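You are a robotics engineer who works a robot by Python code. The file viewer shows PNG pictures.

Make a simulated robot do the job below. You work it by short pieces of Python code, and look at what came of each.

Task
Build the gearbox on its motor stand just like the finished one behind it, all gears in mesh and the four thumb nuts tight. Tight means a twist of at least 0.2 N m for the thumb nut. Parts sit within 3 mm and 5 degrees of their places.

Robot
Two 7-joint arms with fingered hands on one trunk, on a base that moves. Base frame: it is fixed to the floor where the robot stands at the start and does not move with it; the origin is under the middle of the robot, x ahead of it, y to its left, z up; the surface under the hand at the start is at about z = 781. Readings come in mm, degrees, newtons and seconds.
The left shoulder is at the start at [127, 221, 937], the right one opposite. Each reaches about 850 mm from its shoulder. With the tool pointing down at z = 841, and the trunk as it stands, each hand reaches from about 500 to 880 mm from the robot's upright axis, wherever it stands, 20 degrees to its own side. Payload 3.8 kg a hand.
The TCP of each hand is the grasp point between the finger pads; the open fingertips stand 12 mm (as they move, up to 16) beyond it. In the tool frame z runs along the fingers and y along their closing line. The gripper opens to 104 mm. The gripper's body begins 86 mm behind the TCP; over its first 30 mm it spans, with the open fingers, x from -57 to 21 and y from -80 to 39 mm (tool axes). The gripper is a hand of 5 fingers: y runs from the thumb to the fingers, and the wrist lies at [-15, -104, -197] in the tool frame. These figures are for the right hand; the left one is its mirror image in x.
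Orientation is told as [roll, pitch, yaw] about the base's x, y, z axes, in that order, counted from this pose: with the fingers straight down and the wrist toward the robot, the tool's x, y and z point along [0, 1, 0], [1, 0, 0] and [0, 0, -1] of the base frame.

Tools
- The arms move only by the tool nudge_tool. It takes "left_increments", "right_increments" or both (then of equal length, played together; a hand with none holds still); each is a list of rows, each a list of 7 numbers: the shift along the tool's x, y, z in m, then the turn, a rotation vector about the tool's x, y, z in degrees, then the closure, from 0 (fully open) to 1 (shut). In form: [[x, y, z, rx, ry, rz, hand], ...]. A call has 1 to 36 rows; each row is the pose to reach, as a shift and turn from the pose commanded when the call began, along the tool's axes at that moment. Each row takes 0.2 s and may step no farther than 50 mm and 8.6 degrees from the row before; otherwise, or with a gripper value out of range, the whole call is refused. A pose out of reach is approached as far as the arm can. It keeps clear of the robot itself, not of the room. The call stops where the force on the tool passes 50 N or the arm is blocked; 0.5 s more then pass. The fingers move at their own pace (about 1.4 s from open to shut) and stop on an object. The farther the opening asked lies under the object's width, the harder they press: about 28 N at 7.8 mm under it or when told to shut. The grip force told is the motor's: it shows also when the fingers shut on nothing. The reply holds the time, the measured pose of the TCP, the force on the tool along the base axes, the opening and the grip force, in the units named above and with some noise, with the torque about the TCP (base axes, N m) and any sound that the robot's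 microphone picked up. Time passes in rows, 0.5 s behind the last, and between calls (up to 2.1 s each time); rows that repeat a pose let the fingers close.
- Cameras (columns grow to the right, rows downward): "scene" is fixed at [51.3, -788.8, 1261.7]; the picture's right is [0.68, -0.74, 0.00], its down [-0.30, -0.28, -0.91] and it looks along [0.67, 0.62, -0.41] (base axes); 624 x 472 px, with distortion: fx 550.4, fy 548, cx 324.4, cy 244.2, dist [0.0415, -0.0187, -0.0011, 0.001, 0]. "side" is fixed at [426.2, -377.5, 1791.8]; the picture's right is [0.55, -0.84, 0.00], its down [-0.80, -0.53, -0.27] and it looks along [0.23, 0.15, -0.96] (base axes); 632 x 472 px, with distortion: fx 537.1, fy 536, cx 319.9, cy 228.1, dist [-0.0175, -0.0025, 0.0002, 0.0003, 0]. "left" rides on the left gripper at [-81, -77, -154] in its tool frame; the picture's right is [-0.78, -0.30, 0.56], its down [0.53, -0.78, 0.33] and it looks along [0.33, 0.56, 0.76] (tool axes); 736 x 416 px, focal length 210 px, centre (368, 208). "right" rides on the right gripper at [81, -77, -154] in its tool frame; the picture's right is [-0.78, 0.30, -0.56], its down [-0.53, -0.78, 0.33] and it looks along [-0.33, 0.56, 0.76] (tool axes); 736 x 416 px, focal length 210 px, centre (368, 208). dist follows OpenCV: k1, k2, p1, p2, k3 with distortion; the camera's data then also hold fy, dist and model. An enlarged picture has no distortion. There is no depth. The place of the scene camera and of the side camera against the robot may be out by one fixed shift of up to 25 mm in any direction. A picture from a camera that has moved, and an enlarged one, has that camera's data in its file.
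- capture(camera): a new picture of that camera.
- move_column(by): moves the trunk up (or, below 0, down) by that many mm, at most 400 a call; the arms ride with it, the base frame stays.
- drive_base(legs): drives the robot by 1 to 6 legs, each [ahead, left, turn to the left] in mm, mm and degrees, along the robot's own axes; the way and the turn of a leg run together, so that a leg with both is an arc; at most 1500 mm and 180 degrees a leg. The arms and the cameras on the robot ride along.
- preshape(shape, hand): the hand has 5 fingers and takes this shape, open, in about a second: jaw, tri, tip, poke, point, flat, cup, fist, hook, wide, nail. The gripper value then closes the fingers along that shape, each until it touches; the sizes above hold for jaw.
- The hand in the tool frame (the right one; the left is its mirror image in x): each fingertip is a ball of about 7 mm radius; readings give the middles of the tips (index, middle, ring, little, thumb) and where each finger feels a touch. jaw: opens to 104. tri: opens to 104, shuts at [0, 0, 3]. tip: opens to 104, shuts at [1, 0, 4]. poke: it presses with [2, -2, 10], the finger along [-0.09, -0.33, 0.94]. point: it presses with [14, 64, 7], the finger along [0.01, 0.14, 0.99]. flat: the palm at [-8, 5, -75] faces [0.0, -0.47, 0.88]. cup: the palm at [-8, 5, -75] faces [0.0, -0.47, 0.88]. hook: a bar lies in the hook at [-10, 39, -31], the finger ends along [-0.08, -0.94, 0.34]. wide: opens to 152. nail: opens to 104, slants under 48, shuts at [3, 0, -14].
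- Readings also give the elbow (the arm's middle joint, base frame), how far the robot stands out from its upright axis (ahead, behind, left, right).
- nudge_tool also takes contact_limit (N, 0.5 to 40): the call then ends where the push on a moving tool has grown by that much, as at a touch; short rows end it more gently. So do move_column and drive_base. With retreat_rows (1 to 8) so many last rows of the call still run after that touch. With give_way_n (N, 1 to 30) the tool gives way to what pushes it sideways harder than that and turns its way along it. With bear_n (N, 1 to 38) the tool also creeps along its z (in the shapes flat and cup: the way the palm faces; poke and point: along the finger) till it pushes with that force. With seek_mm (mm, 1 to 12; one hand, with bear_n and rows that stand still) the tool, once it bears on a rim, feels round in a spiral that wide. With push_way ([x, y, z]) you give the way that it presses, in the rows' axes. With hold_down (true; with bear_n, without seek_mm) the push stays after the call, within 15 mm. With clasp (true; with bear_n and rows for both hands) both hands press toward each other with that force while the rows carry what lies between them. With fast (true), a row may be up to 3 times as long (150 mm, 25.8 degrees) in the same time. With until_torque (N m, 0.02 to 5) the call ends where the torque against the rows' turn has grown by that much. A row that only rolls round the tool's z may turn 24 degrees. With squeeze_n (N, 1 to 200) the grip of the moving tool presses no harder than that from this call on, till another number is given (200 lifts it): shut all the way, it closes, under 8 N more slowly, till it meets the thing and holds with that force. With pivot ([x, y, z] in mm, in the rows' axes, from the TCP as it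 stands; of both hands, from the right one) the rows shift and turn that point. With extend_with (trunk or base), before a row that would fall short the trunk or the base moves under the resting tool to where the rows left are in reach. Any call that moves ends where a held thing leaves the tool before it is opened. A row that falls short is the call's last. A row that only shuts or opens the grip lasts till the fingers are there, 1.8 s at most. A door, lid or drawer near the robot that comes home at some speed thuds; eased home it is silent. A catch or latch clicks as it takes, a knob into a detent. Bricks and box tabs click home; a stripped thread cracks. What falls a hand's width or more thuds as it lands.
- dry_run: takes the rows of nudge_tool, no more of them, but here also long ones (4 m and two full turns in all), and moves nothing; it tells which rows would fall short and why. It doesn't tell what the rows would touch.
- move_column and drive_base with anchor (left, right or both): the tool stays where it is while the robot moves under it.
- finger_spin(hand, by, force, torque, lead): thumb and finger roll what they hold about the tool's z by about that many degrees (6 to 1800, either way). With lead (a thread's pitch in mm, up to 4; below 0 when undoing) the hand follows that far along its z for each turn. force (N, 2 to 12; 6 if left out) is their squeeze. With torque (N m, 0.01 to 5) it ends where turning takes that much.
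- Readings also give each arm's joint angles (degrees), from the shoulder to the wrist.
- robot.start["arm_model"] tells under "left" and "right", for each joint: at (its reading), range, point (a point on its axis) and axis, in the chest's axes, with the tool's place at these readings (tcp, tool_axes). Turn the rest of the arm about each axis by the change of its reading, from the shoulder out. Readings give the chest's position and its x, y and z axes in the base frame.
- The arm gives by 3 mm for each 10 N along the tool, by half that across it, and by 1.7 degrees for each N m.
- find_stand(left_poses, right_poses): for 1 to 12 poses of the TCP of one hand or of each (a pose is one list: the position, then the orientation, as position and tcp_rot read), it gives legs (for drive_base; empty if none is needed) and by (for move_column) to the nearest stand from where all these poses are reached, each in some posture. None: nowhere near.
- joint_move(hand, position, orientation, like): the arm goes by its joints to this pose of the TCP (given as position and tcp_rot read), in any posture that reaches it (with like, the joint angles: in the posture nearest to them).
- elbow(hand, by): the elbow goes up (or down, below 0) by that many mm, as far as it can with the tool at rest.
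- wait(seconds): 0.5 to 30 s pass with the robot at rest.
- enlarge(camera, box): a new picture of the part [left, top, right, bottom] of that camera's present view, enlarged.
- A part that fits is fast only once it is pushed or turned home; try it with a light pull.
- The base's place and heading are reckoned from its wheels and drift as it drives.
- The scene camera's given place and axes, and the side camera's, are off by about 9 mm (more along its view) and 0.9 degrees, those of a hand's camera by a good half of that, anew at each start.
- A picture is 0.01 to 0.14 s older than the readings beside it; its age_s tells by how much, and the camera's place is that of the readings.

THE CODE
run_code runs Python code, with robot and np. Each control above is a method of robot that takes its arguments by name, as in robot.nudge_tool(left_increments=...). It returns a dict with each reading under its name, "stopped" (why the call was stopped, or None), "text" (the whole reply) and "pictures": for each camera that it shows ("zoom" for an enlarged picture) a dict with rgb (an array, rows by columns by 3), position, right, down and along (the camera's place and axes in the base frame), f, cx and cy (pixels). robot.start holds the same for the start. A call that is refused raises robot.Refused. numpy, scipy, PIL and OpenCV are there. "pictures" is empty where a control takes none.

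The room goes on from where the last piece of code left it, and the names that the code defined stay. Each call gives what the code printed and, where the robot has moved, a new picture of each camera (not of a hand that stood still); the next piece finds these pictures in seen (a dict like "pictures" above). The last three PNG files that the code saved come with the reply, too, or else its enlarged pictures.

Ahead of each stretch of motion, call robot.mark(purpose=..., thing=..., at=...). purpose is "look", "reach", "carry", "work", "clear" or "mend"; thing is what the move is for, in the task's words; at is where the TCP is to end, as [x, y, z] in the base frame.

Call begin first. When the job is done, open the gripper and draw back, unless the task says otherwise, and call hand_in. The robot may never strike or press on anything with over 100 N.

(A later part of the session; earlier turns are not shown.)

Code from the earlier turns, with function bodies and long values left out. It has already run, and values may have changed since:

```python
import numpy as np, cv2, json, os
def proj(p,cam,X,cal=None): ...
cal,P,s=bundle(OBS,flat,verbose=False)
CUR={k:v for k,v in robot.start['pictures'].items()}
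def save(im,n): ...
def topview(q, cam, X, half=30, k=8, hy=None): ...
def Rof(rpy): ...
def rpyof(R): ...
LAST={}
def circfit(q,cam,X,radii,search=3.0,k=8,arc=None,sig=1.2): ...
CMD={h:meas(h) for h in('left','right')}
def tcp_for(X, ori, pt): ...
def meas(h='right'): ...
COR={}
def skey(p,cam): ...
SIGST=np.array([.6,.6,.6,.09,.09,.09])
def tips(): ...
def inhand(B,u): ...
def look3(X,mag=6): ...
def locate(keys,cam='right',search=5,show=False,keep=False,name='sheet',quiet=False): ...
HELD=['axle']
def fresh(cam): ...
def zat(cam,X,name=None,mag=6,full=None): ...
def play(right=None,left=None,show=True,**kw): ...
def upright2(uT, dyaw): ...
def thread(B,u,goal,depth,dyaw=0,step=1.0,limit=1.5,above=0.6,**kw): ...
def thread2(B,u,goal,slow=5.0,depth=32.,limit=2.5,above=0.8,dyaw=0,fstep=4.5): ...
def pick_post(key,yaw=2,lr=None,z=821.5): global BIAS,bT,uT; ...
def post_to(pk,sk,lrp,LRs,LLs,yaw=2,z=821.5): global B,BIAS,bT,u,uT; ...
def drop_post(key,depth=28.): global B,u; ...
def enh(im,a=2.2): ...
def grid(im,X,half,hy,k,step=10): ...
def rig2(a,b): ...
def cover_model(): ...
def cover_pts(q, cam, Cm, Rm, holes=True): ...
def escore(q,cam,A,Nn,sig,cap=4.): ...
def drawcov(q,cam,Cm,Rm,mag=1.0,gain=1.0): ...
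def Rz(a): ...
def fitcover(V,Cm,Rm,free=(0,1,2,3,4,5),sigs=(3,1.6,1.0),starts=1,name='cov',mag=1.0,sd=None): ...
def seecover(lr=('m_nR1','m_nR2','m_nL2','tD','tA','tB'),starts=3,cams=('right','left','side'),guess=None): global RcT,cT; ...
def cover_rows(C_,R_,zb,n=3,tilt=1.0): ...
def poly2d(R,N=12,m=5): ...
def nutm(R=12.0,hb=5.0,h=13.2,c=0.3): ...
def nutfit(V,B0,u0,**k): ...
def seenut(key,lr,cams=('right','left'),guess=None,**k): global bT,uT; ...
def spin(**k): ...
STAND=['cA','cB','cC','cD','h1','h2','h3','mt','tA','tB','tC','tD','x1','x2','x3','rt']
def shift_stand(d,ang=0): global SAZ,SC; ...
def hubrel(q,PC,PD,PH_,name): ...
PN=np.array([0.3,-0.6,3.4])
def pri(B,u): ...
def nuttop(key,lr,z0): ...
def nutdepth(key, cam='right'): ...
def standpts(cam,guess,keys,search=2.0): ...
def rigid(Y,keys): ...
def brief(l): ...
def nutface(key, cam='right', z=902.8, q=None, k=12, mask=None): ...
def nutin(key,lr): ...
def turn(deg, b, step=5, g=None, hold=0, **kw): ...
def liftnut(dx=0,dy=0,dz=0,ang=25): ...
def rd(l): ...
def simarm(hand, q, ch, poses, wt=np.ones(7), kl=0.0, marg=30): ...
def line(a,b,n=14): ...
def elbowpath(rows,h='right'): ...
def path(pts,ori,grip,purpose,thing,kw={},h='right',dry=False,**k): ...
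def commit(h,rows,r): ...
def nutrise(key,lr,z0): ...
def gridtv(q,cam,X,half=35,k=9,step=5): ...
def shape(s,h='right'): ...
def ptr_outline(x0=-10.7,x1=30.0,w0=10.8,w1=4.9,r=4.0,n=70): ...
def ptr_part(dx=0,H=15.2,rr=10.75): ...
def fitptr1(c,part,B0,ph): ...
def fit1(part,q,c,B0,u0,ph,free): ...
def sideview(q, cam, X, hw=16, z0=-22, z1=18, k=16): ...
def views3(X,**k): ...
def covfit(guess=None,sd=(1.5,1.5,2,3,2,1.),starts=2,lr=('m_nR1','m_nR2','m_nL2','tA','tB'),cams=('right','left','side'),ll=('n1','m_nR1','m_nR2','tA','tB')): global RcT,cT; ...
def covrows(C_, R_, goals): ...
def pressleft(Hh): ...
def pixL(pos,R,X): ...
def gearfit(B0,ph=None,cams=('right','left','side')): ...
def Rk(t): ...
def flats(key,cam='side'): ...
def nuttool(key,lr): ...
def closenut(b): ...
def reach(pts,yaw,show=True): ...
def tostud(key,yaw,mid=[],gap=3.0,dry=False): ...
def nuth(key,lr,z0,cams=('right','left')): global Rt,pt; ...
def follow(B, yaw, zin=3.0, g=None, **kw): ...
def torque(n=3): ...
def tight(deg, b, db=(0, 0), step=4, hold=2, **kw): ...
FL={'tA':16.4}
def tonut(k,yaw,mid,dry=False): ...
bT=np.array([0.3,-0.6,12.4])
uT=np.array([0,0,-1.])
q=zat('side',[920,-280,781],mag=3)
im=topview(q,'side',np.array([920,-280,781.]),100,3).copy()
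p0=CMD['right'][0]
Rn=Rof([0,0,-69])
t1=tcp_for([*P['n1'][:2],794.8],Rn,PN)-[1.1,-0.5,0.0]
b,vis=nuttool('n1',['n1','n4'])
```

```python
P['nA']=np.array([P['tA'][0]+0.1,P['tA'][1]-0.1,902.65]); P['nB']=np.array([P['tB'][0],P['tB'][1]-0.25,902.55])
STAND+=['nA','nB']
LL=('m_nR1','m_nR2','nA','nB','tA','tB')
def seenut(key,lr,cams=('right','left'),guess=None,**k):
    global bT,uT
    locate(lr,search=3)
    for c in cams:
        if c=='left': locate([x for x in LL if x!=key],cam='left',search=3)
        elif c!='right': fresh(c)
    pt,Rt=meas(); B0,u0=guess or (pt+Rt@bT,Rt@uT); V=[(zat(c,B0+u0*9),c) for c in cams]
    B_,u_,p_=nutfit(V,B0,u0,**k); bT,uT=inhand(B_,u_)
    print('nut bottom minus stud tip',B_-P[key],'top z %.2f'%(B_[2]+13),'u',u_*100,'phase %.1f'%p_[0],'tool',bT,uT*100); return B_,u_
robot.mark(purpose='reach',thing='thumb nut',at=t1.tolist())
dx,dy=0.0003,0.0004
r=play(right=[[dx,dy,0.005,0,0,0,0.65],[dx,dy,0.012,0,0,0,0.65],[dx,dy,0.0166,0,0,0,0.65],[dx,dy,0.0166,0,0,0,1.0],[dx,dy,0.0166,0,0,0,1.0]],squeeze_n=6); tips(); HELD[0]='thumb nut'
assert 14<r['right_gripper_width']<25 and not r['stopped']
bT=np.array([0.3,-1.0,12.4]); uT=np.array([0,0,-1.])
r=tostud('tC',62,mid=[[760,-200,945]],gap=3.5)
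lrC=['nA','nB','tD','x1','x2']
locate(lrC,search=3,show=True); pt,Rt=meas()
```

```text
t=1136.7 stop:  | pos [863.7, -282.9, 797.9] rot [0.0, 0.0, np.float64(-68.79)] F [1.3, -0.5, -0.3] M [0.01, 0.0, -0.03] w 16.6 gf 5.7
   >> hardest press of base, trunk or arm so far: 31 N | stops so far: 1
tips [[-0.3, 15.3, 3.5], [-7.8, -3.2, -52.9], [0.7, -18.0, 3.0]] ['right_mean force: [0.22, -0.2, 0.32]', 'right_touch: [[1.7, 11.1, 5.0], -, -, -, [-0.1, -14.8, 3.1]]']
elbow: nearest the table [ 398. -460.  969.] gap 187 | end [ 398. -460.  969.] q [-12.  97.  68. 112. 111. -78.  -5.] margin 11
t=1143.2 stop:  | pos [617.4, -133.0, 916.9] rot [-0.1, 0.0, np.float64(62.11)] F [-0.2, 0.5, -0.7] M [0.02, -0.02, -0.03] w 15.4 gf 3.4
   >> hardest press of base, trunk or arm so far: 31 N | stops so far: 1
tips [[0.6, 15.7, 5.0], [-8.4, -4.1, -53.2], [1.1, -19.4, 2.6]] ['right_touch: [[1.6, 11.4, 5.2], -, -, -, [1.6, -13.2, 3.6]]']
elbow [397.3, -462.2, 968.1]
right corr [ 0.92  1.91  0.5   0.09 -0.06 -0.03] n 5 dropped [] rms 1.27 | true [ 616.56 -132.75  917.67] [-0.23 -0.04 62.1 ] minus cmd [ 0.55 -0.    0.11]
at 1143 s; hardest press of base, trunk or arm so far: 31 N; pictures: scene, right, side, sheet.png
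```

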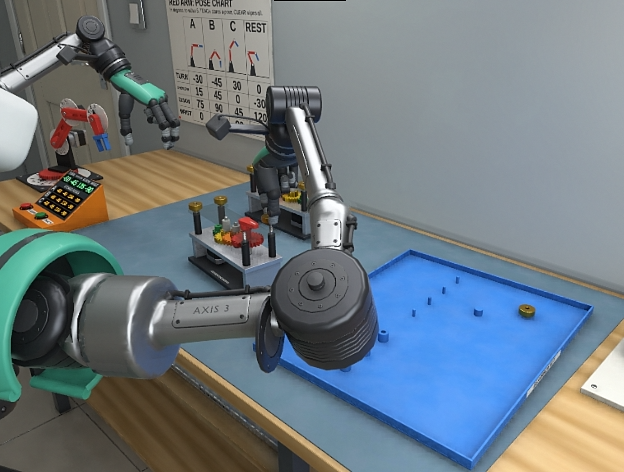

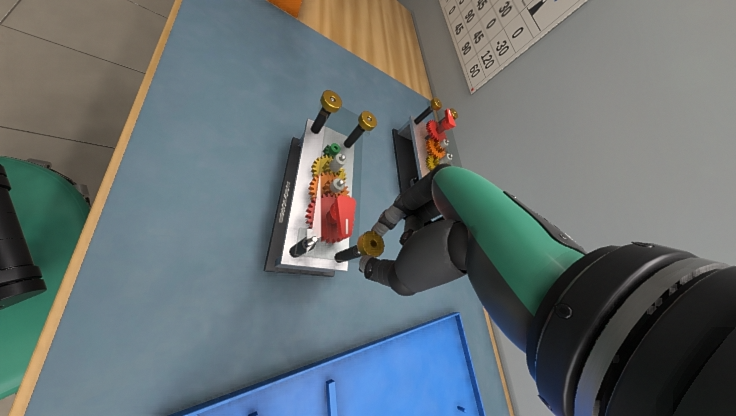

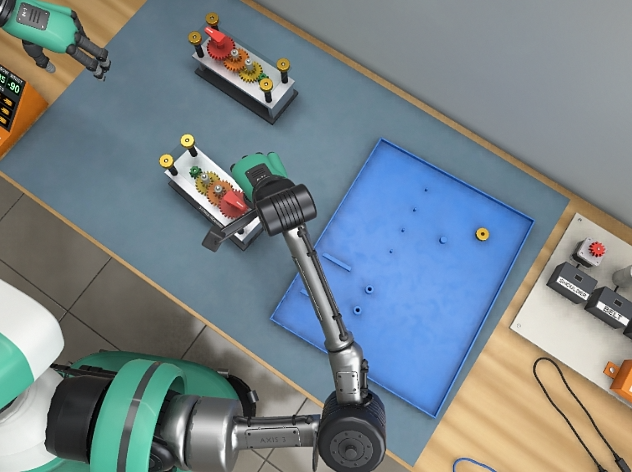

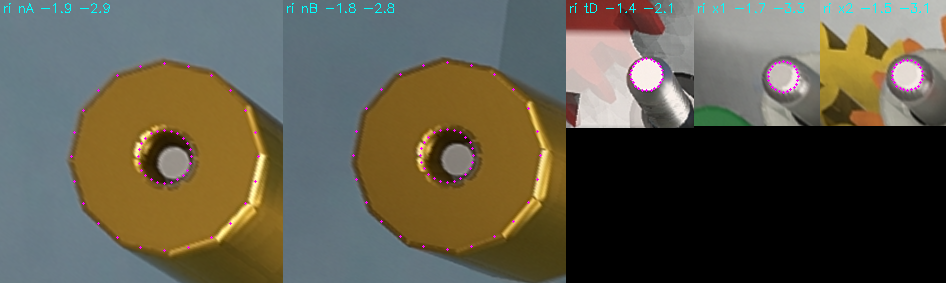

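```python
def seenut(key,lr,cams=('right','left'),guess=None,search=4.5,**k):
    global bT,uT,pt,Rt
    locate(lr,search=search)
    for c in cams:
        if c=='left': locate([x for x in LL if x!=key],cam='left',search=3)
        elif c!='right': fresh(c)
    pt,Rt=meas(); B0,u0=guess or (pt+Rt@bT,Rt@uT); V=[(zat(c,B0+u0*9),c) for c in cams]
    B_,u_,p_=nutfit(V,B0,u0,**k); bT,uT=inhand(B_,u_)
    print('nut bottom minus stud tip',B_-P[key],'top z %.2f'%(B_[2]+13),'u',u_*100,'phase %.1f'%p_[0],'tool',bT,uT*100); return B_,u_
lrC=['tA','tB','tD','x1','x2']
LL=('m_nR1','m_nR2','tA','tB','tD','x1')
Br_,ur_=seenut('tC',lrC,cams=('right',),prior=pri)
B,u=seenut('tC',lrC,prior=pri)
look3(P['tC']+[0,0,6])
```

```text
right corr [ 0.85  1.69  0.81  0.12 -0.04 -0.01] n 5 dropped [] rms 0.96 | true [ 616.43 -132.85  917.96] [-0.19 -0.06 62.12] minus cmd [ 0.42 -0.1   0.4 ]
nut bottom minus stud tip [-2.95  0.93  3.46] top z 918.42 u [ 2.89  3.84 99.88] phase 7.4 tool [ 2.77 -1.7  12.53] [ -1.1    4.85 -99.88]
right corr [ 0.85  1.69  0.81  0.12 -0.04 -0.01] n 5 dropped [] rms 0.96 | true [ 616.43 -132.85  917.96] [-0.19 -0.06 62.12] minus cmd [ 0.42 -0.1   0.4 ]
left corr [ 0.08  0.02 -0.47  0.03  0.04 -0.01] n 6 dropped [] rms 0.31
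nut bottom minus stud tip [-2.57  0.76  3.28] top z 918.24 u [-0.67  5.84 99.83] phase 5.7 tool [ 2.36 -1.67 12.71] [  2.99   4.95 -99.83]
at 1143 s; hardest press of base, trunk or arm so far: 31 N; pictures: fit.png, look.png
```

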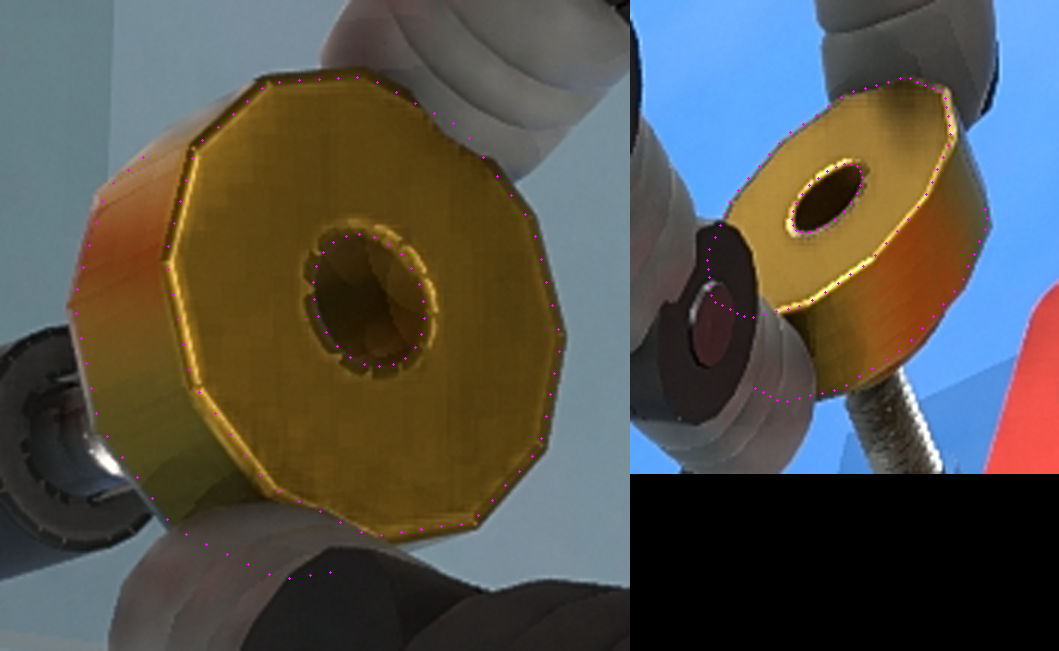

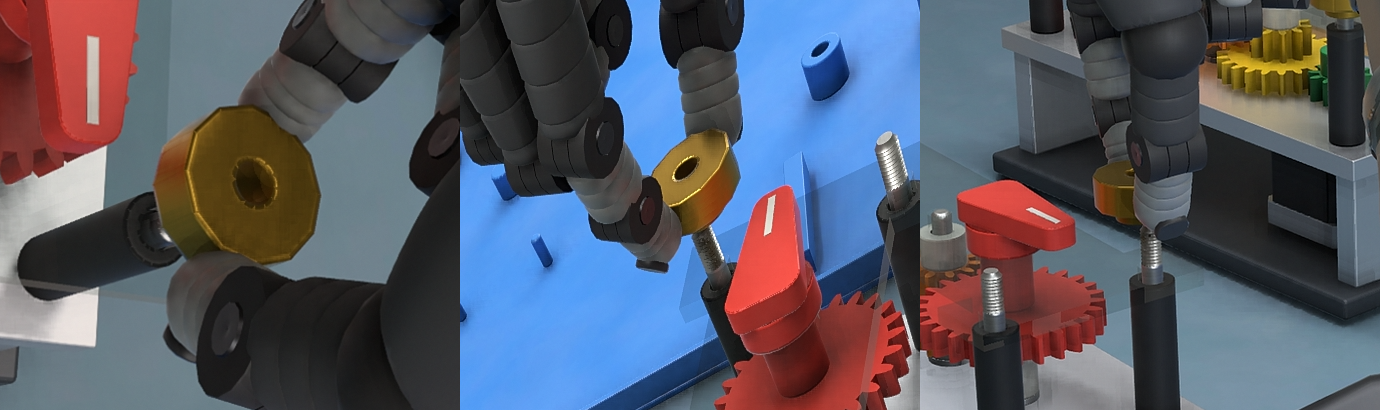

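```python
u2=np.array([0.002,0.042,1.]); u2/=np.linalg.norm(u2)
B=P['tC']+[-2.45,0.75,3.3]
robot.mark(purpose='carry',thing='thumb nut',at=(P['tC']+[0,0,3.5]).tolist())
r=thread(B,u2,P['tC'],9.3,limit=2.5,above=1.2)
B,u=seenut('tC',lrC,prior=pri)
```

```text
t=1146.3 stop:  | pos [617.3, -134.5, 906.6] rot [1.2, -2.1, np.float64(62.01)] F [0.9, -0.9, 1.5] M [0.02, 0.01, -0.01] w 16.8 gf 3.4
   >> hardest press of base, trunk or arm so far: 31 N | stops so far: 1
went down 12.589319133638469 of 12.599999999999955
tips [[0.6, 15.7, 5.0], [-8.0, -3.3, -52.9], [-0.7, -18.6, 2.9]] ['right_touch: [[2.7, 10.9, 4.4], -, -, -, [1.1, -13.5, 3.7]]']
right corr [ 0.84 -0.1  -0.25 -0.08  0.01  0.01] n 5 dropped [] rms 0.96 | true [ 619.03 -133.91  906.18] [ 1.   -2.16 62.04] minus cmd [0.59 0.13 1.21]
left corr [ 0.17  0.15 -0.6   0.04  0.05  0.  ] n 6 dropped [] rms 0.30
nut bottom minus stud tip [ 0.45  0.12 -8.4 ] top z 906.56 u [-1.28  1.35 99.98] phase 5.3 tool [ 1.92 -1.57 12.61] [  3.52   4.35 -99.84]
at 1146 s; hardest press of base, trunk or arm so far: 31 N; pictures: scene, right, side, fit.png
```

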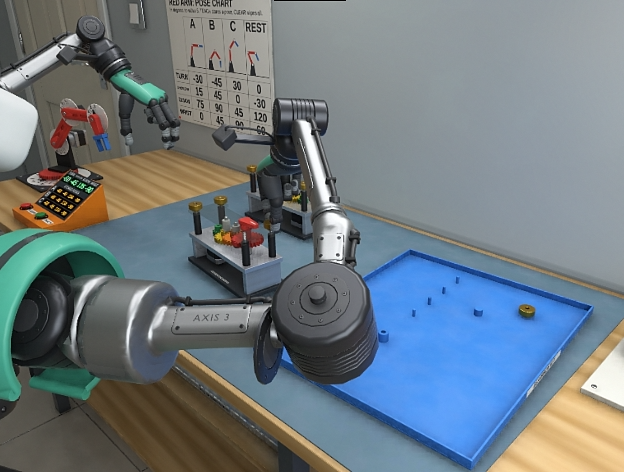

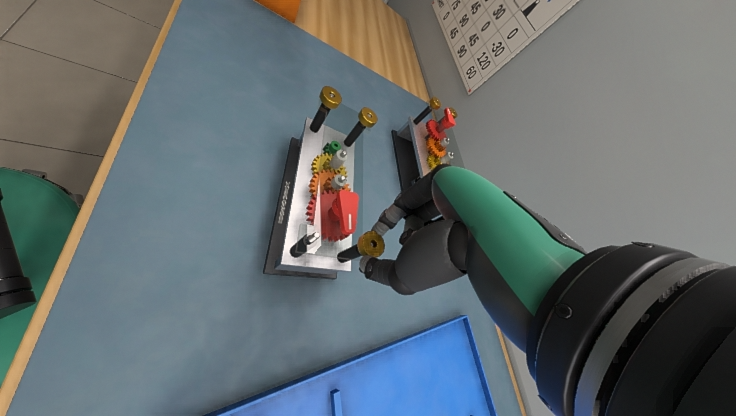

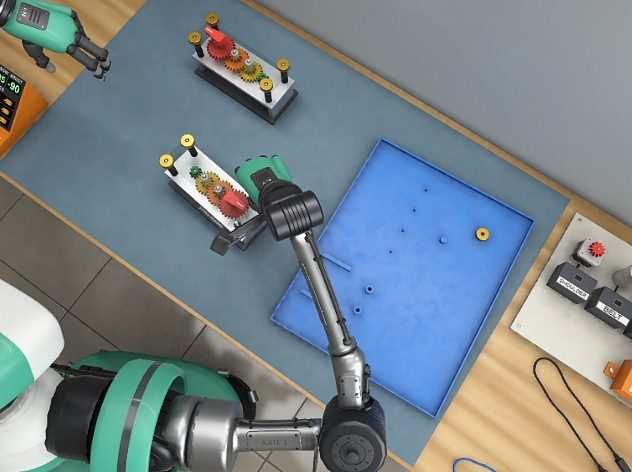

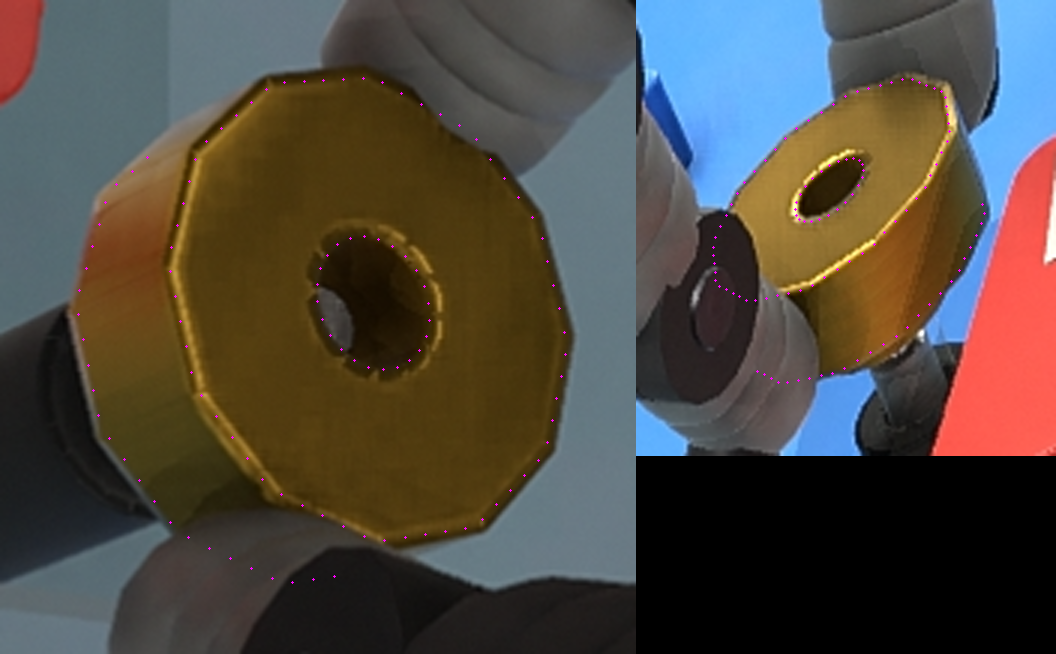

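```python
robot.mark(purpose='work',thing='thumb nut',at=[616.3,-134,903.0])
r=spin(by=470,force=6); HELD[0]=None
def nuth(key,lr,z0,cams=('right','left')):
    global pt,Rt
    locate(lr,search=4.5,quiet=True)
    if 'left' in cams: locate([x for x in LL if x!=key],cam='left',search=2,quiet=True)
    B0=np.array([P[key][0],P[key][1],z0-13.]); V=[(zat(c,B0+[0,0,9]),c) for c in cams]
    pr=lambda B,u:1.5*np.sum((B[:2]-P[key][:2])**2)/0.4**2
    B_,u_,p_=nutfit(V,B0,np.array([0,0,1.]),fixu=True,prior=pr); pt,Rt=meas()
    print('nut top z %.2f'%(B_[2]+13),'off stud',(B_-P[key])[:2],'phase %.1f'%p_[0],'in tool',Rt.T@(B_+[0,0,9]-pt),'true tcp',pt,'yaw %.1f'%rpyof(Rt)[2]); return B_,p_[0]
B,ph=nuth('tC',lrC,904.9)
```

```text
t=1170.6 stop:  | pos [618.6, -135.2, 904.2] rot [1.2, -2.1, np.float64(62.01)] F [0.3, -0.1, -0.2] M [0.01, 0.01, -0.02] w 27.1 gf 0.0
   >> hardest press of base, trunk or arm so far: 31 N | stops so far: 1 | fingers rolled: 465.0 | strokes: 12
tips [[6.6, 20.3, 3.8], [-8.0, -2.7, -46.5], [-5.5, -22.6, 3.3]] []
   syncR [ 1.06 -2.21 61.96] [1. 1. 1.]
   sync [ 618.35 -134.51  904.95] moved [-0.09 -0.47 -0.02]
nut top z 904.69 off stud [0.1 0.2] phase 28.5 in tool [ 2.17 -1.26  4.41] true tcp [ 618.78 -133.88  905.1 ] yaw 62.1
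at 1171 s; hardest press of base, trunk or arm so far: 31 N; pictures: scene, right, side, fit.png
```

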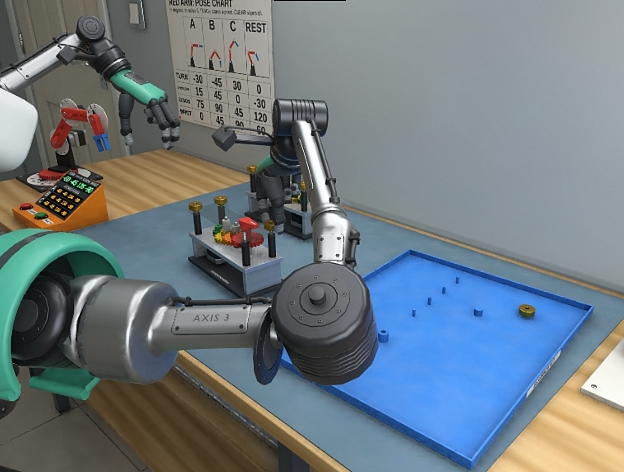

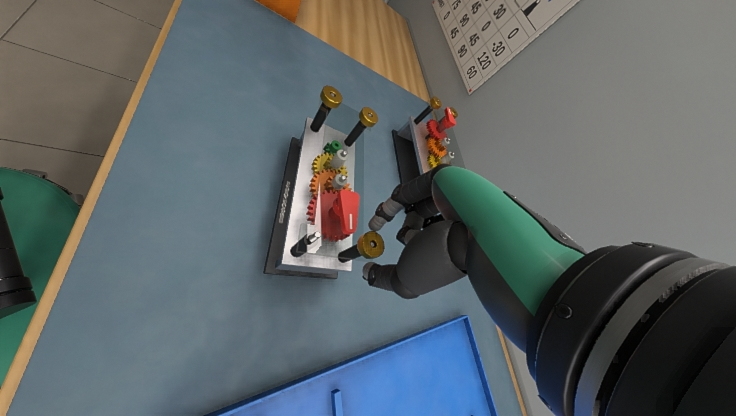

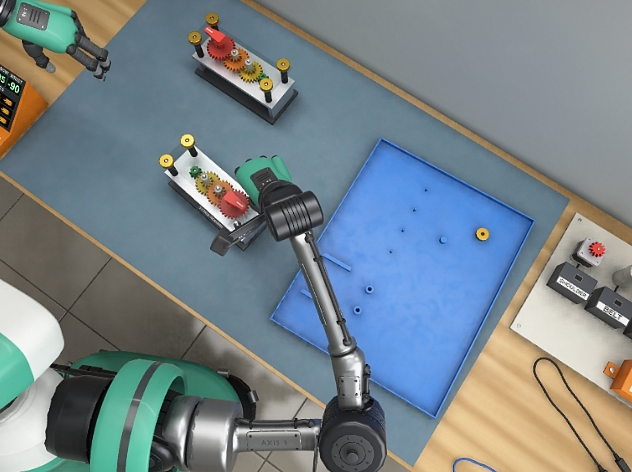

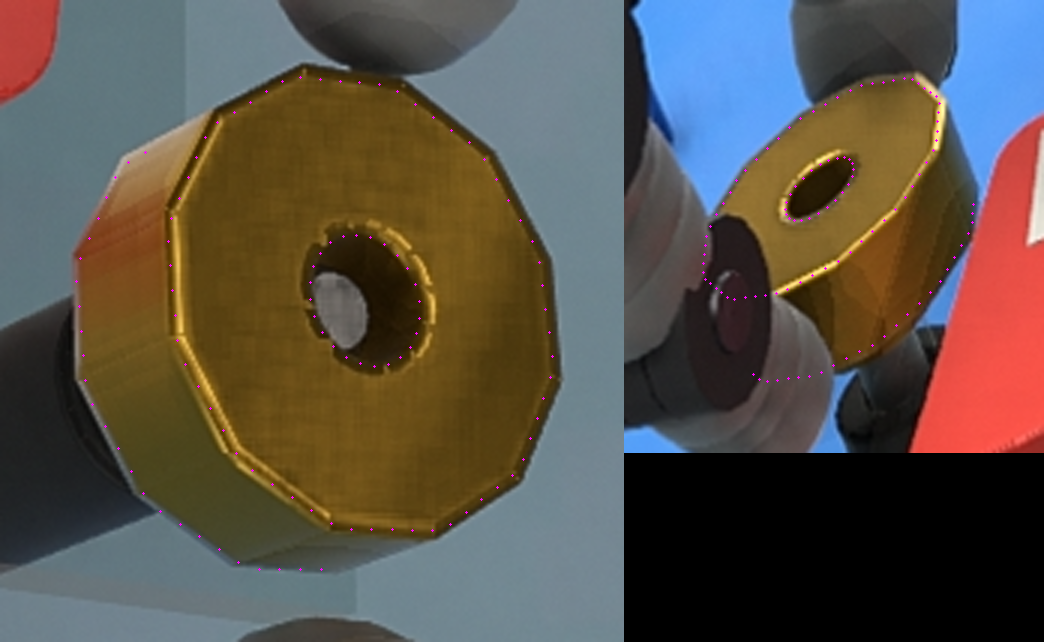

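```python
r=follow(B,62,zin=2.4,g=0.72)
r=spin(by=470,force=6)
B,ph=nuth('tC',lrC,903.2)
if not r['stopped']:
    r=spin(by=310,force=6)
    B,ph=nuth('tC',lrC,902.8)
locate(lrC+['tC'],search=4)
Yn,ph2,rr,vis=nutface('tC'); print(Yn-P['tC'],'flats',ph2); FL['tC']=ph2
```

```text
t=1171.4 stop:  | pos [615.6, -134.2, 904.4] rot [0.0, 0.1, np.float64(62.21)] F [-0.4, 0.6, -0.3] M [-0.04, 0.01, 0.0] w 27.1 gf 0.0
   >> hardest press of base, trunk or arm so far: 31 N | stops so far: 1
tips [[0.8, 21.4, 3.6], [-10.0, -2.7, -46.7], [0.2, -21.8, 3.3]] []
t=1197.7 stop:  | pos [615.4, -133.9, 904.1] rot [0.1, 0.1, np.float64(62.21)] F [0.1, 0.1, -0.3] M [0.04, 0.0, 0.0] w 21.1 gf 0.2
   >> hardest press of base, trunk or arm so far: 31 N | stops so far: 1 | fingers rolled: 473.0 | strokes: 12
tips [[8.1, 18.8, 5.0], [-9.4, -2.7, -49.2], [-7.5, -19.9, 2.5]] ['right_mean force: [0.31, 0.49, 0.0]']
   syncR [ 0.03  0.02 61.96] [1. 1. 1.]
   sync [ 616.07 -134.25  901.91] moved [-0.18  0.03 -1.03]
nut top z 903.05 off stud [0.18 0.26] phase 1.4 in tool [-0.02 -0.25  4.55] true tcp [ 616.46 -133.5   903.6 ] yaw 62.0
t=1214.8 stop: it turns too hard, or the strokes slip, at about 0.14 N m | pos [615.4, -133.9, 904.1] rot [0.1, 0.1, np.float64(62.21)] F [0.5, -0.2, 0.6] M [0.0, 0.01, -0.02] w 25.2 gf 0.1
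   >> hardest press of base, trunk or arm so far: 31 N | stops so far: 1 | fingers rolled: 230.0 | strokes: 7 | stopped: it turns too hard, or the strokes slip, at about 0.14 N m
tips [[-0.4, 21.2, 4.1], [-8.0, -3.2, -51.2], [-0.2, -21.7, 3.0]] ['right_mean force: [0.02, 0.23, -0.14]']
   syncR [-0.01  0.02 61.99] [1. 1. 1.]
   sync [ 615.91 -134.    902.86] moved [-0.17  0.25  0.95]
nut top z 902.96 off stud [0.13 0.24] phase 15.0 in tool [ 0.08 -0.29  4.69] true tcp [ 616.51 -133.53  903.65] yaw 62.0
right corr [ 0.31 -0.09 -0.02 -0.04  0.05 -0.  ] n 6 dropped [] rms 1.01 | true [ 616.4  -133.65  903.71] [ 0.05  0.15 62.  ] minus cmd [0.5  0.34 0.85]
[0.37 0.21 0.84] flats 13.838651310181476
at 1215 s; hardest press of base, trunk or arm so far: 31 N; pictures: scene, side, fit.png
```

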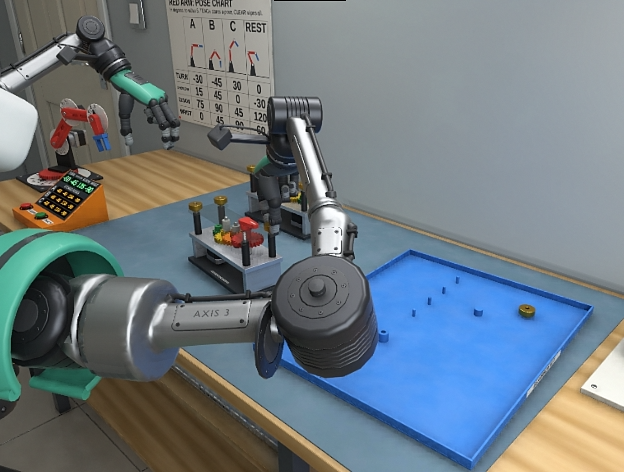

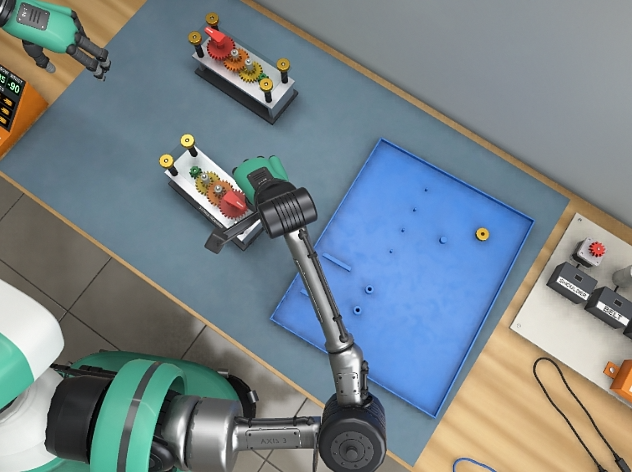

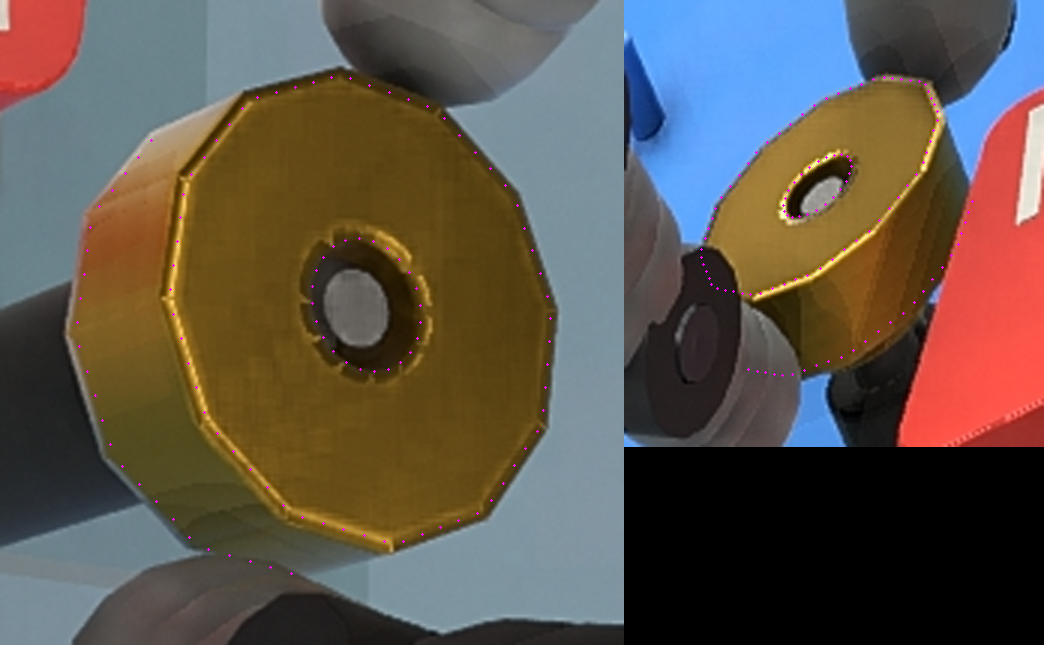

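```python
P['nC']=np.array([P['tC'][0]+0.15,P['tC'][1]+0.2,902.75]); STAND+=['nC']
p0=CMD['right'][0]
Rn=Rof([0,0,15]); t1=tcp_for([*P['n4'][:2],794.8],Rn,PN)-[0.9,-0.5,0.0]
r=path([[p0[0]+2,p0[1]-1,955],[760,-390,915],[t1[0],t1[1],850],t1],Rn,0.61,'reach','thumb nut',ospan=(.14,.7),gspan=(.14,.5),acc=8,blend=26)
b,vis=nuttool('n4',['n4']); save(vis,'tv'); print(LAST['right_position'])
```

```text
elbow: nearest the table [ 381. -474.  946.] gap 164 | end [ 409. -454.  955.] q [-27.  98.  58.  49. 106. -64. -28.] margin 28
t=1218.8 stop:  | pos [819.9, -501.2, 799.5] rot [-0.1, -0.2, np.float64(15.11)] F [0.8, 0.1, -0.3] M [0.01, -0.03, 0.02] w 40.8 gf 0.1
   >> hardest press of base, trunk or arm so far: 31 N | stops so far: 1
tips [[0.2, 27.4, 4.4], [-8.9, -3.5, -47.0], [-0.1, -27.8, 2.9]] []
elbow [408.6, -456.4, 956.6]
nut in tool [ 0.44 -0.69  3.8 ] at [ 820.18 -501.28  798.7 ] tcp minus cmd [ 1.06 -0.67  0.4 ]
[819.9, -501.2, 799.5]
at 1219 s; hardest press of base, trunk or arm so far: 31 N; pictures: scene, right, side, tv.png
```

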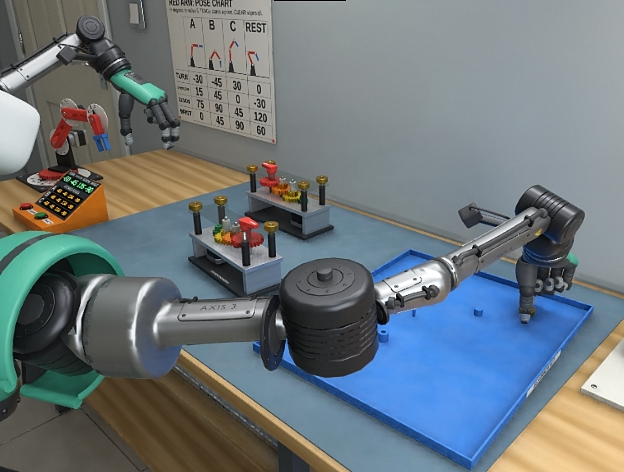

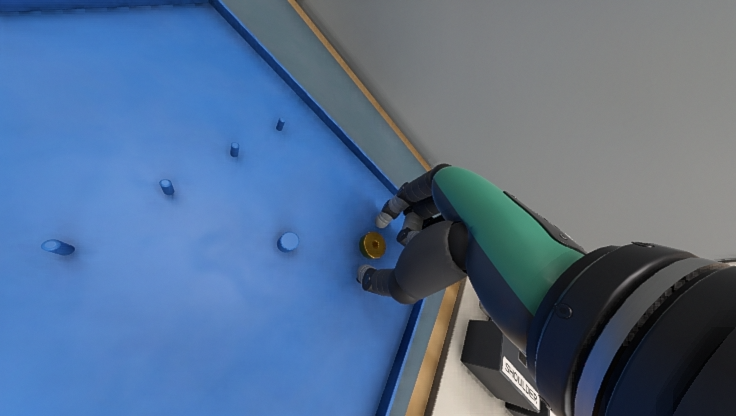

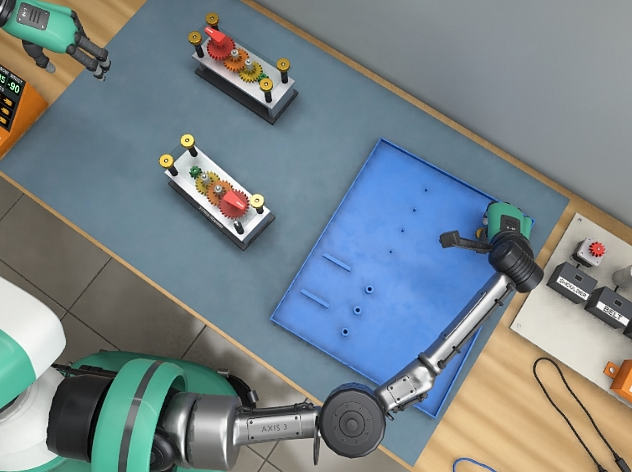

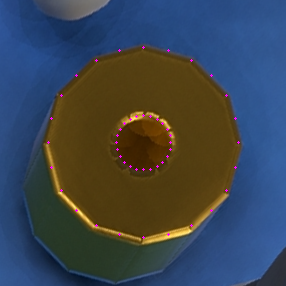

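```python
r=closenut(b)
assert 14<r['right_gripper_width']<25
bT=np.array([0.6,-1.2,12.4]); uT=np.array([0,0,-1.])
p0=CMD['right'][0]; Rn=Rof([0,0,102]); t=tcp_for(P['tD']+[0,0,3.5],Rn,bT)-[0.7,-0.1,0.4]
r=path([p0+[0,0,55],[690,-330,935],t+[0,-12,38],t],Rn,1.0,'carry','thumb nut',ospan=(.17,.88),acc=8,blend=30)
lrD=['tA','tB','tC','x1','x2']
locate(lrD,search=4.5,show=True)
LL=('m_nR1','m_nR2','tA','tB','x1')
```

```text
t=1220.8 stop:  | pos [820.0, -499.6, 798.3] rot [-0.1, -0.2, np.float64(15.11)] F [0.4, -0.1, 0.0] M [0.01, -0.02, 0.02] w 18.1 gf 6.6
   >> hardest press of base, trunk or arm so far: 31 N | stops so far: 1
tips [[0.3, 16.5, 3.8], [-9.3, -4.1, -51.0], [0.3, -17.0, 3.2]] ['right_mean force: [-0.09, 0.19, 0.26]', 'right_touch: [[1.1, 11.9, 3.7], -, -, -, [0.9, -11.8, 3.2]]']
elbow: nearest the table [ 380. -476.  939.] gap 157 | end [ 406. -452.  985.] q [ -8. 101.  61. 108. 135. -85. -43.] margin 19
t=1225.7 stop:  | pos [565.1, -125.6, 917.8] rot [0.1, -0.1, np.float64(101.71)] F [0.0, 0.3, -0.6] M [0.01, 0.02, 0.01] w 18.1 gf 5.5
   >> hardest press of base, trunk or arm so far: 31 N | stops so far: 1
tips [[0.3, 16.5, 3.8], [-7.4, -2.5, -57.4], [0.3, -17.0, 3.2]] ['right_touch: [[0.0, 12.9, 3.7], -, -, -, [0.2, -11.4, 2.5]]']
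elbow [407.6, -452.3, 981.5]
right corr [ 1.04  1.2   1.46  0.13 -0.11 -0.09] n 3 dropped ['tB', 'tC'] rms 3.76 | true [ 565.1  -124.6   918.98] [  0.03  -0.2  101.74] minus cmd [0.71 0.41 1.62]
at 1226 s; hardest press of base, trunk or arm so far: 31 N; pictures: scene, right, side, sheet.png
```

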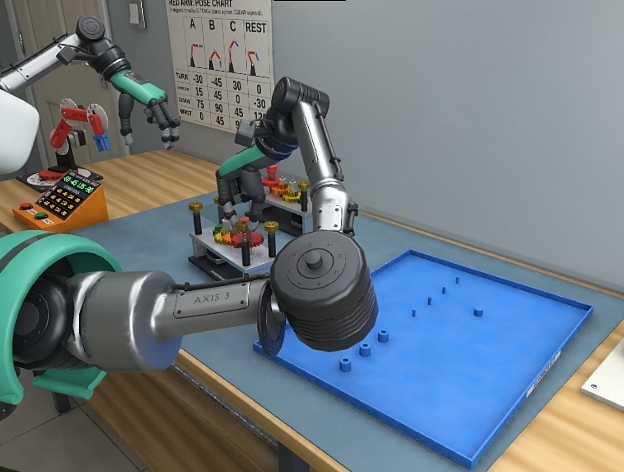

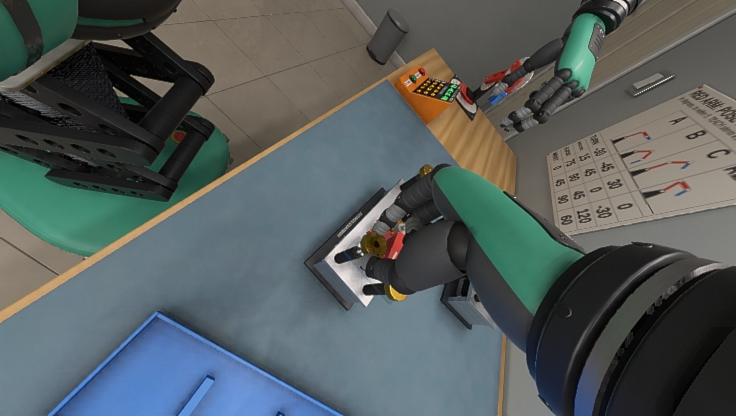

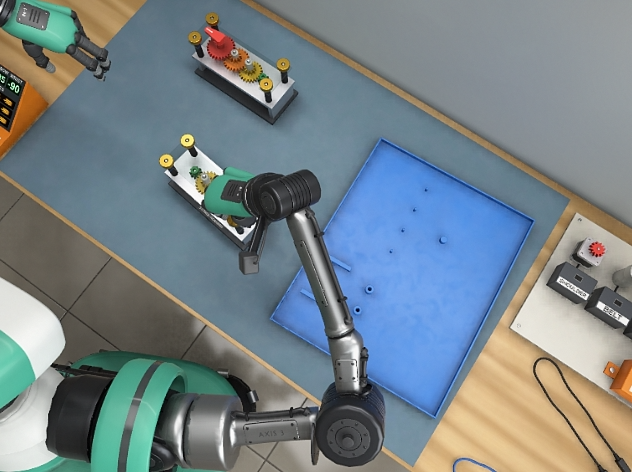

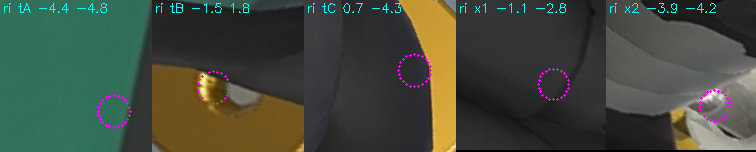

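```python
fresh('right'); COR.pop(skey(CUR['right'],'right'),None); fresh('scene'); locate(list(LL),cam='left',search=3)
def overlay(q,c,key='tD'):
    im=q['rgb'].copy(); X=P[key]
    for z,r_ in((901.9,2.0),(896,3.0),(890,3.0),(885,8.0),(860,8.0),(842.5,8.0)):
        for a in np.arange(0,360,15):
            u_,v_=proj(q,c,np.array([X[0]+r_*np.cos(np.radians(a)),X[1]+r_*np.sin(np.radians(a)),z])); cv2.circle(im,(int(round(u_)),int(round(v_))),1,(255,0,255),-1)
    u_,v_=proj(q,c,P['cD']); cv2.circle(im,(int(u_),int(v_)),2,(0,255,0),-1)
    return im
qs={c:zat(c,P['tD']-[0,0,dz]) for c,dz in(('right',18),('left',8),('scene',12))}
for i,c in enumerate(qs): save(overlay(qs[c],c),'t%d'%(i+1))
```

```text
left corr [ 0.01  0.28 -0.26 -0.    0.08 -0.02] n 5 dropped [] rms 0.59
at 1226 s; hardest press of base, trunk or arm so far: 31 N; pictures: t1.png, t2.png, t3.png
```

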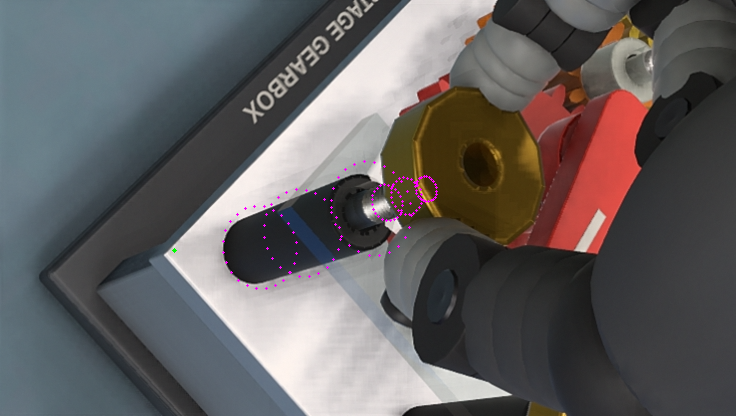

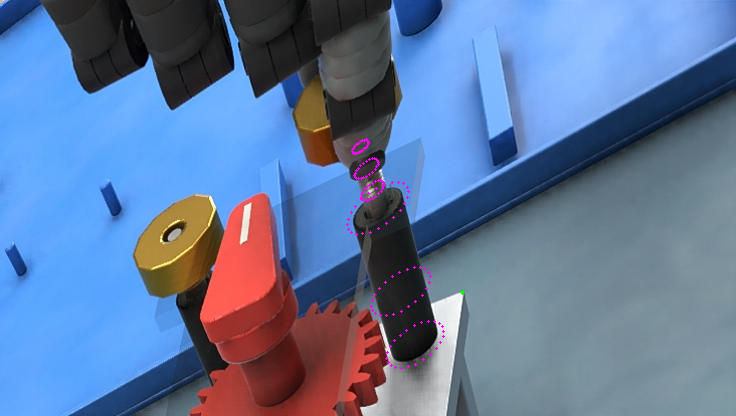

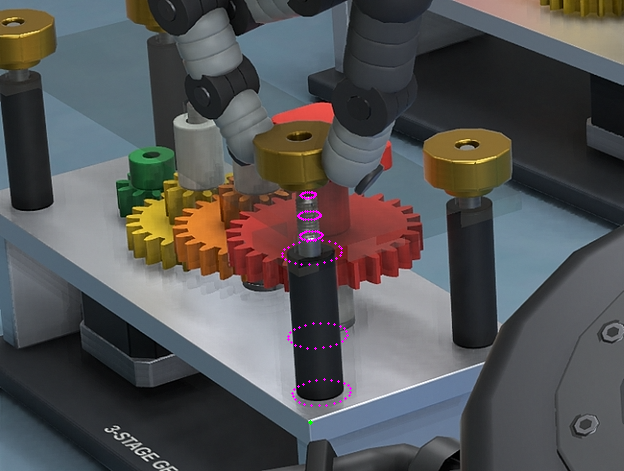

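```python
def manualcor(obs,cam='right'):
    k=skey(CUR[cam],cam)
    def f(d):
        COR[k]=d
        return np.concatenate([(proj(q,cam,X)-np.array(uv))/0.8 for q,X,uv in obs]+[d/SIGST])
    d=np.zeros(6)
    for it in range(3):
        r0=f(d); J=np.stack([(f(d+1e-3*np.eye(6)[j])-r0)/1e-3 for j in range(6)],1); d=d-np.linalg.lstsq(J,r0,rcond=None)[0]
    print('corr',d,'res',f(d)[:-6]*.8); COR[k]=d
crop=qs['right']['rgb'][225:285,140:200]; save(cv2.resize(crop,None,fx=10,fy=10,interpolation=cv2.INTER_CUBIC),'t1')
manualcor([(qs['right'],P['cD'],(165.5,253))])
pt,Rt=meas(); print(pt-CMD['right'][0])
save(overlay(qs['right'],'right'),'t2')
B0,u0=pt+Rt@bT,Rt@uT; V=[(zat(c,B0+u0*9),c) for c in('right','scene','left')]
for VV in(V[:1],V[1:],V):
    B,u,p_=nutfit(VV,B0,u0,prior=pri); print(B-P['tD'],u*100,inhand(B,u)[0])
```

```text
corr [ 0.57  0.84  0.45  0.09 -0.06 -0.  ] res [ 0.34 -0.1 ]
[-0.03  0.06  0.5 ]
[0.14 0.94 4.08] [-3.44  0.29 99.94] [-0.43 -0.65 11.91]
[0.49 2.3  3.43] [-3.45 -0.32 99.94] [-1.05  0.61 12.57]
[0.28 1.51 3.41] [-2.67  2.06 99.94] [-0.69 -0.12 12.59]
at 1226 s; hardest press of base, trunk or arm so far: 31 N; pictures: t1.png, t2.png, fit.png
```

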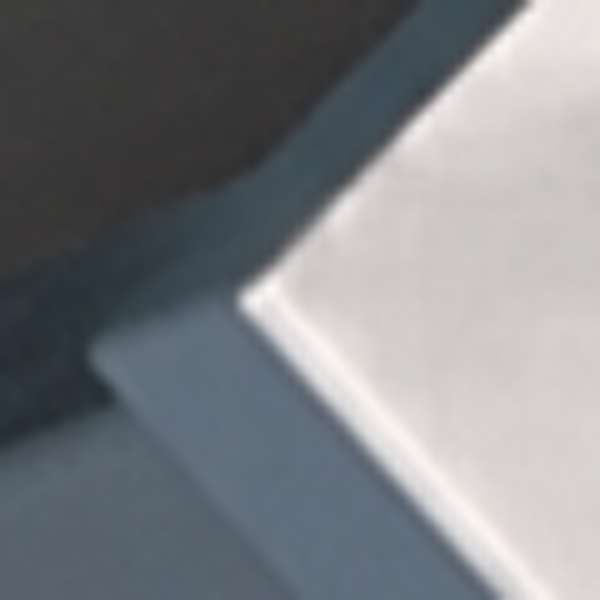

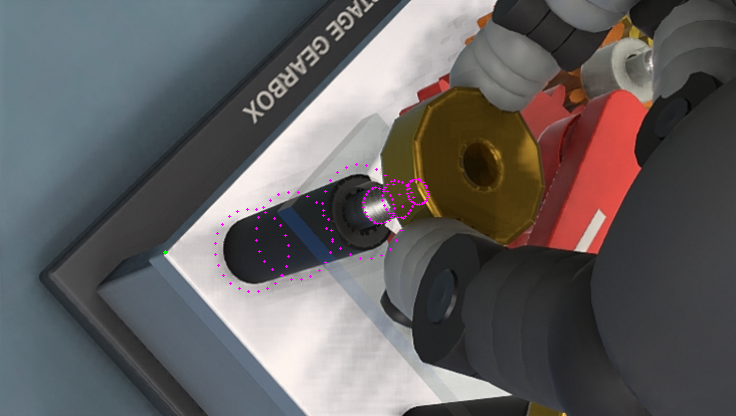

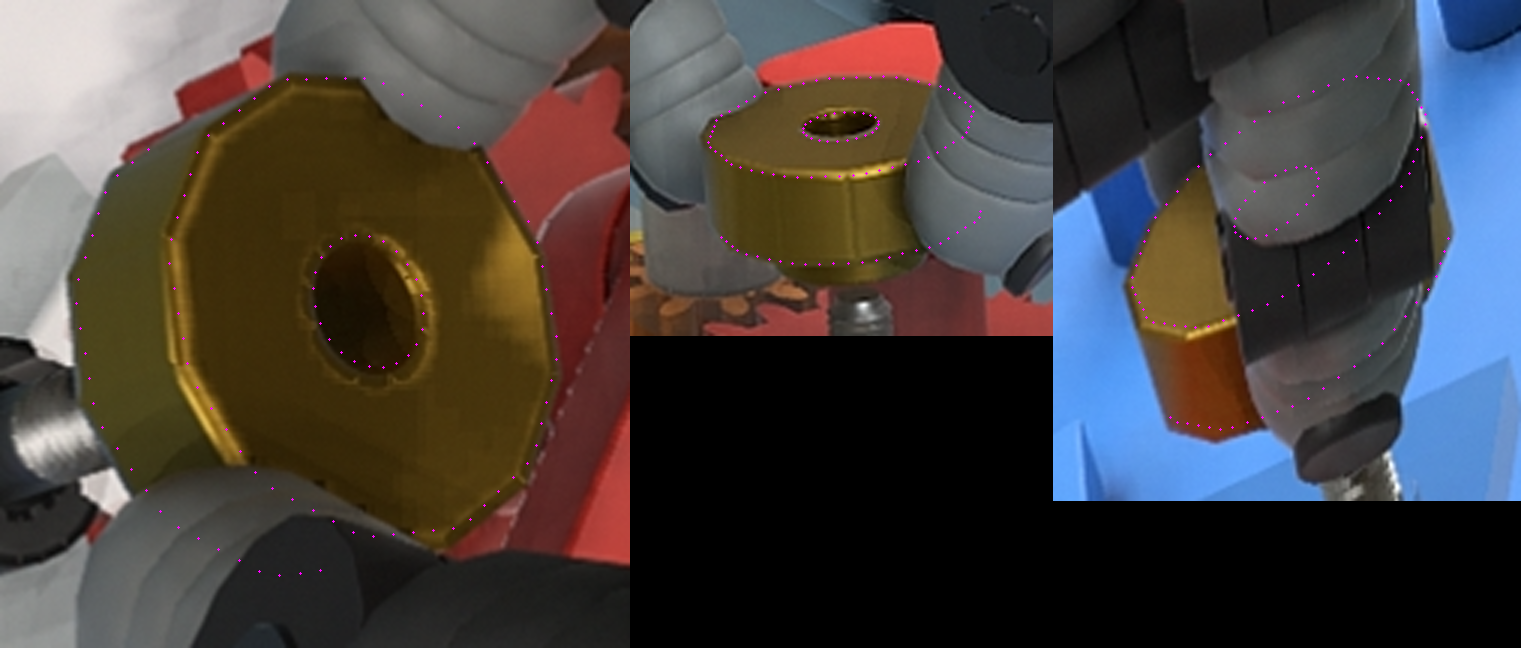

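```python
u2=np.array([-0.018,0.006,1.]); u2/=np.linalg.norm(u2)
B=P['tD']+[0.2,1.35,3.4]; bT,uT=inhand(B,u)
robot.mark(purpose='carry',thing='thumb nut',at=(P['tD']+[0,0,3.5]).tolist())
r=thread(B,u2,P['tD'],9.3,limit=2.5,above=1.2)
def seeD(z0,fix=True):
    global pt,Rt
    fresh('right'); COR.pop(skey(CUR['right'],'right'),None); fresh('scene'); locate(list(LL),cam='left',search=3,quiet=True)
    B0=np.array([P['tD'][0],P['tD'][1],z0-13.]); V=[(zat(c,B0+[0,0,9]),c) for c in('scene','left')]
    pr=lambda B,u:1.5*np.sum((B[:2]-P['tD'][:2])**2)/0.4**2
    B_,u_,p_=nutfit(V,B0,np.array([0,0,1.]),fixu=True,prior=pr)
    q=zat('right',B_+[0,0,13]); X=B_+[0,0,13]
    Y,s,vis=circfit(q,'right',X,[3.4,11.9],4.0,k=12); manualcor([(q,X,proj(q,'right',Y))]); save(vis,'tv')
    pt,Rt=meas()
    print('nut top z %.2f'%(B_[2]+13),'off stud',(B_-P['tD'])[:2],'in tool',Rt.T@(B_+[0,0,9]-pt),'true tcp',pt,'minus cmd',pt-CMD['right'][0]); return B_
B=seeD(906.6)
```

```text
t=1228.7 stop:  | pos [564.3, -126.1, 905.8] rot [0.9, -0.5, np.float64(102.01)] F [-0.5, 0.5, 0.6] M [0.01, -0.02, 0.02] w 20.1 gf 6.2
   >> hardest press of base, trunk or arm so far: 31 N | stops so far: 1
went down 12.690984658228217 of 12.699999999999978
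tips [[0.5, 15.7, 5.0], [-7.4, -2.5, -57.4], [0.3, -17.0, 3.2]] ['right_touch: [[-0.3, 11.9, 4.2], -, -, -, [0.7, -12.1, 2.3]]']
corr [-0.14  1.09  0.66  0.09 -0.01  0.03] res [ 0.2  -0.28]
nut top z 907.04 off stud [-0.59  0.54] in tool [-0.06  0.04  3.81] true tcp [ 564.18 -125.95  906.85] minus cmd [-0.23  0.49  2.18]
at 1229 s; hardest press of base, trunk or arm so far: 31 N; pictures: scene, right, side, fit.png, tv.png
```

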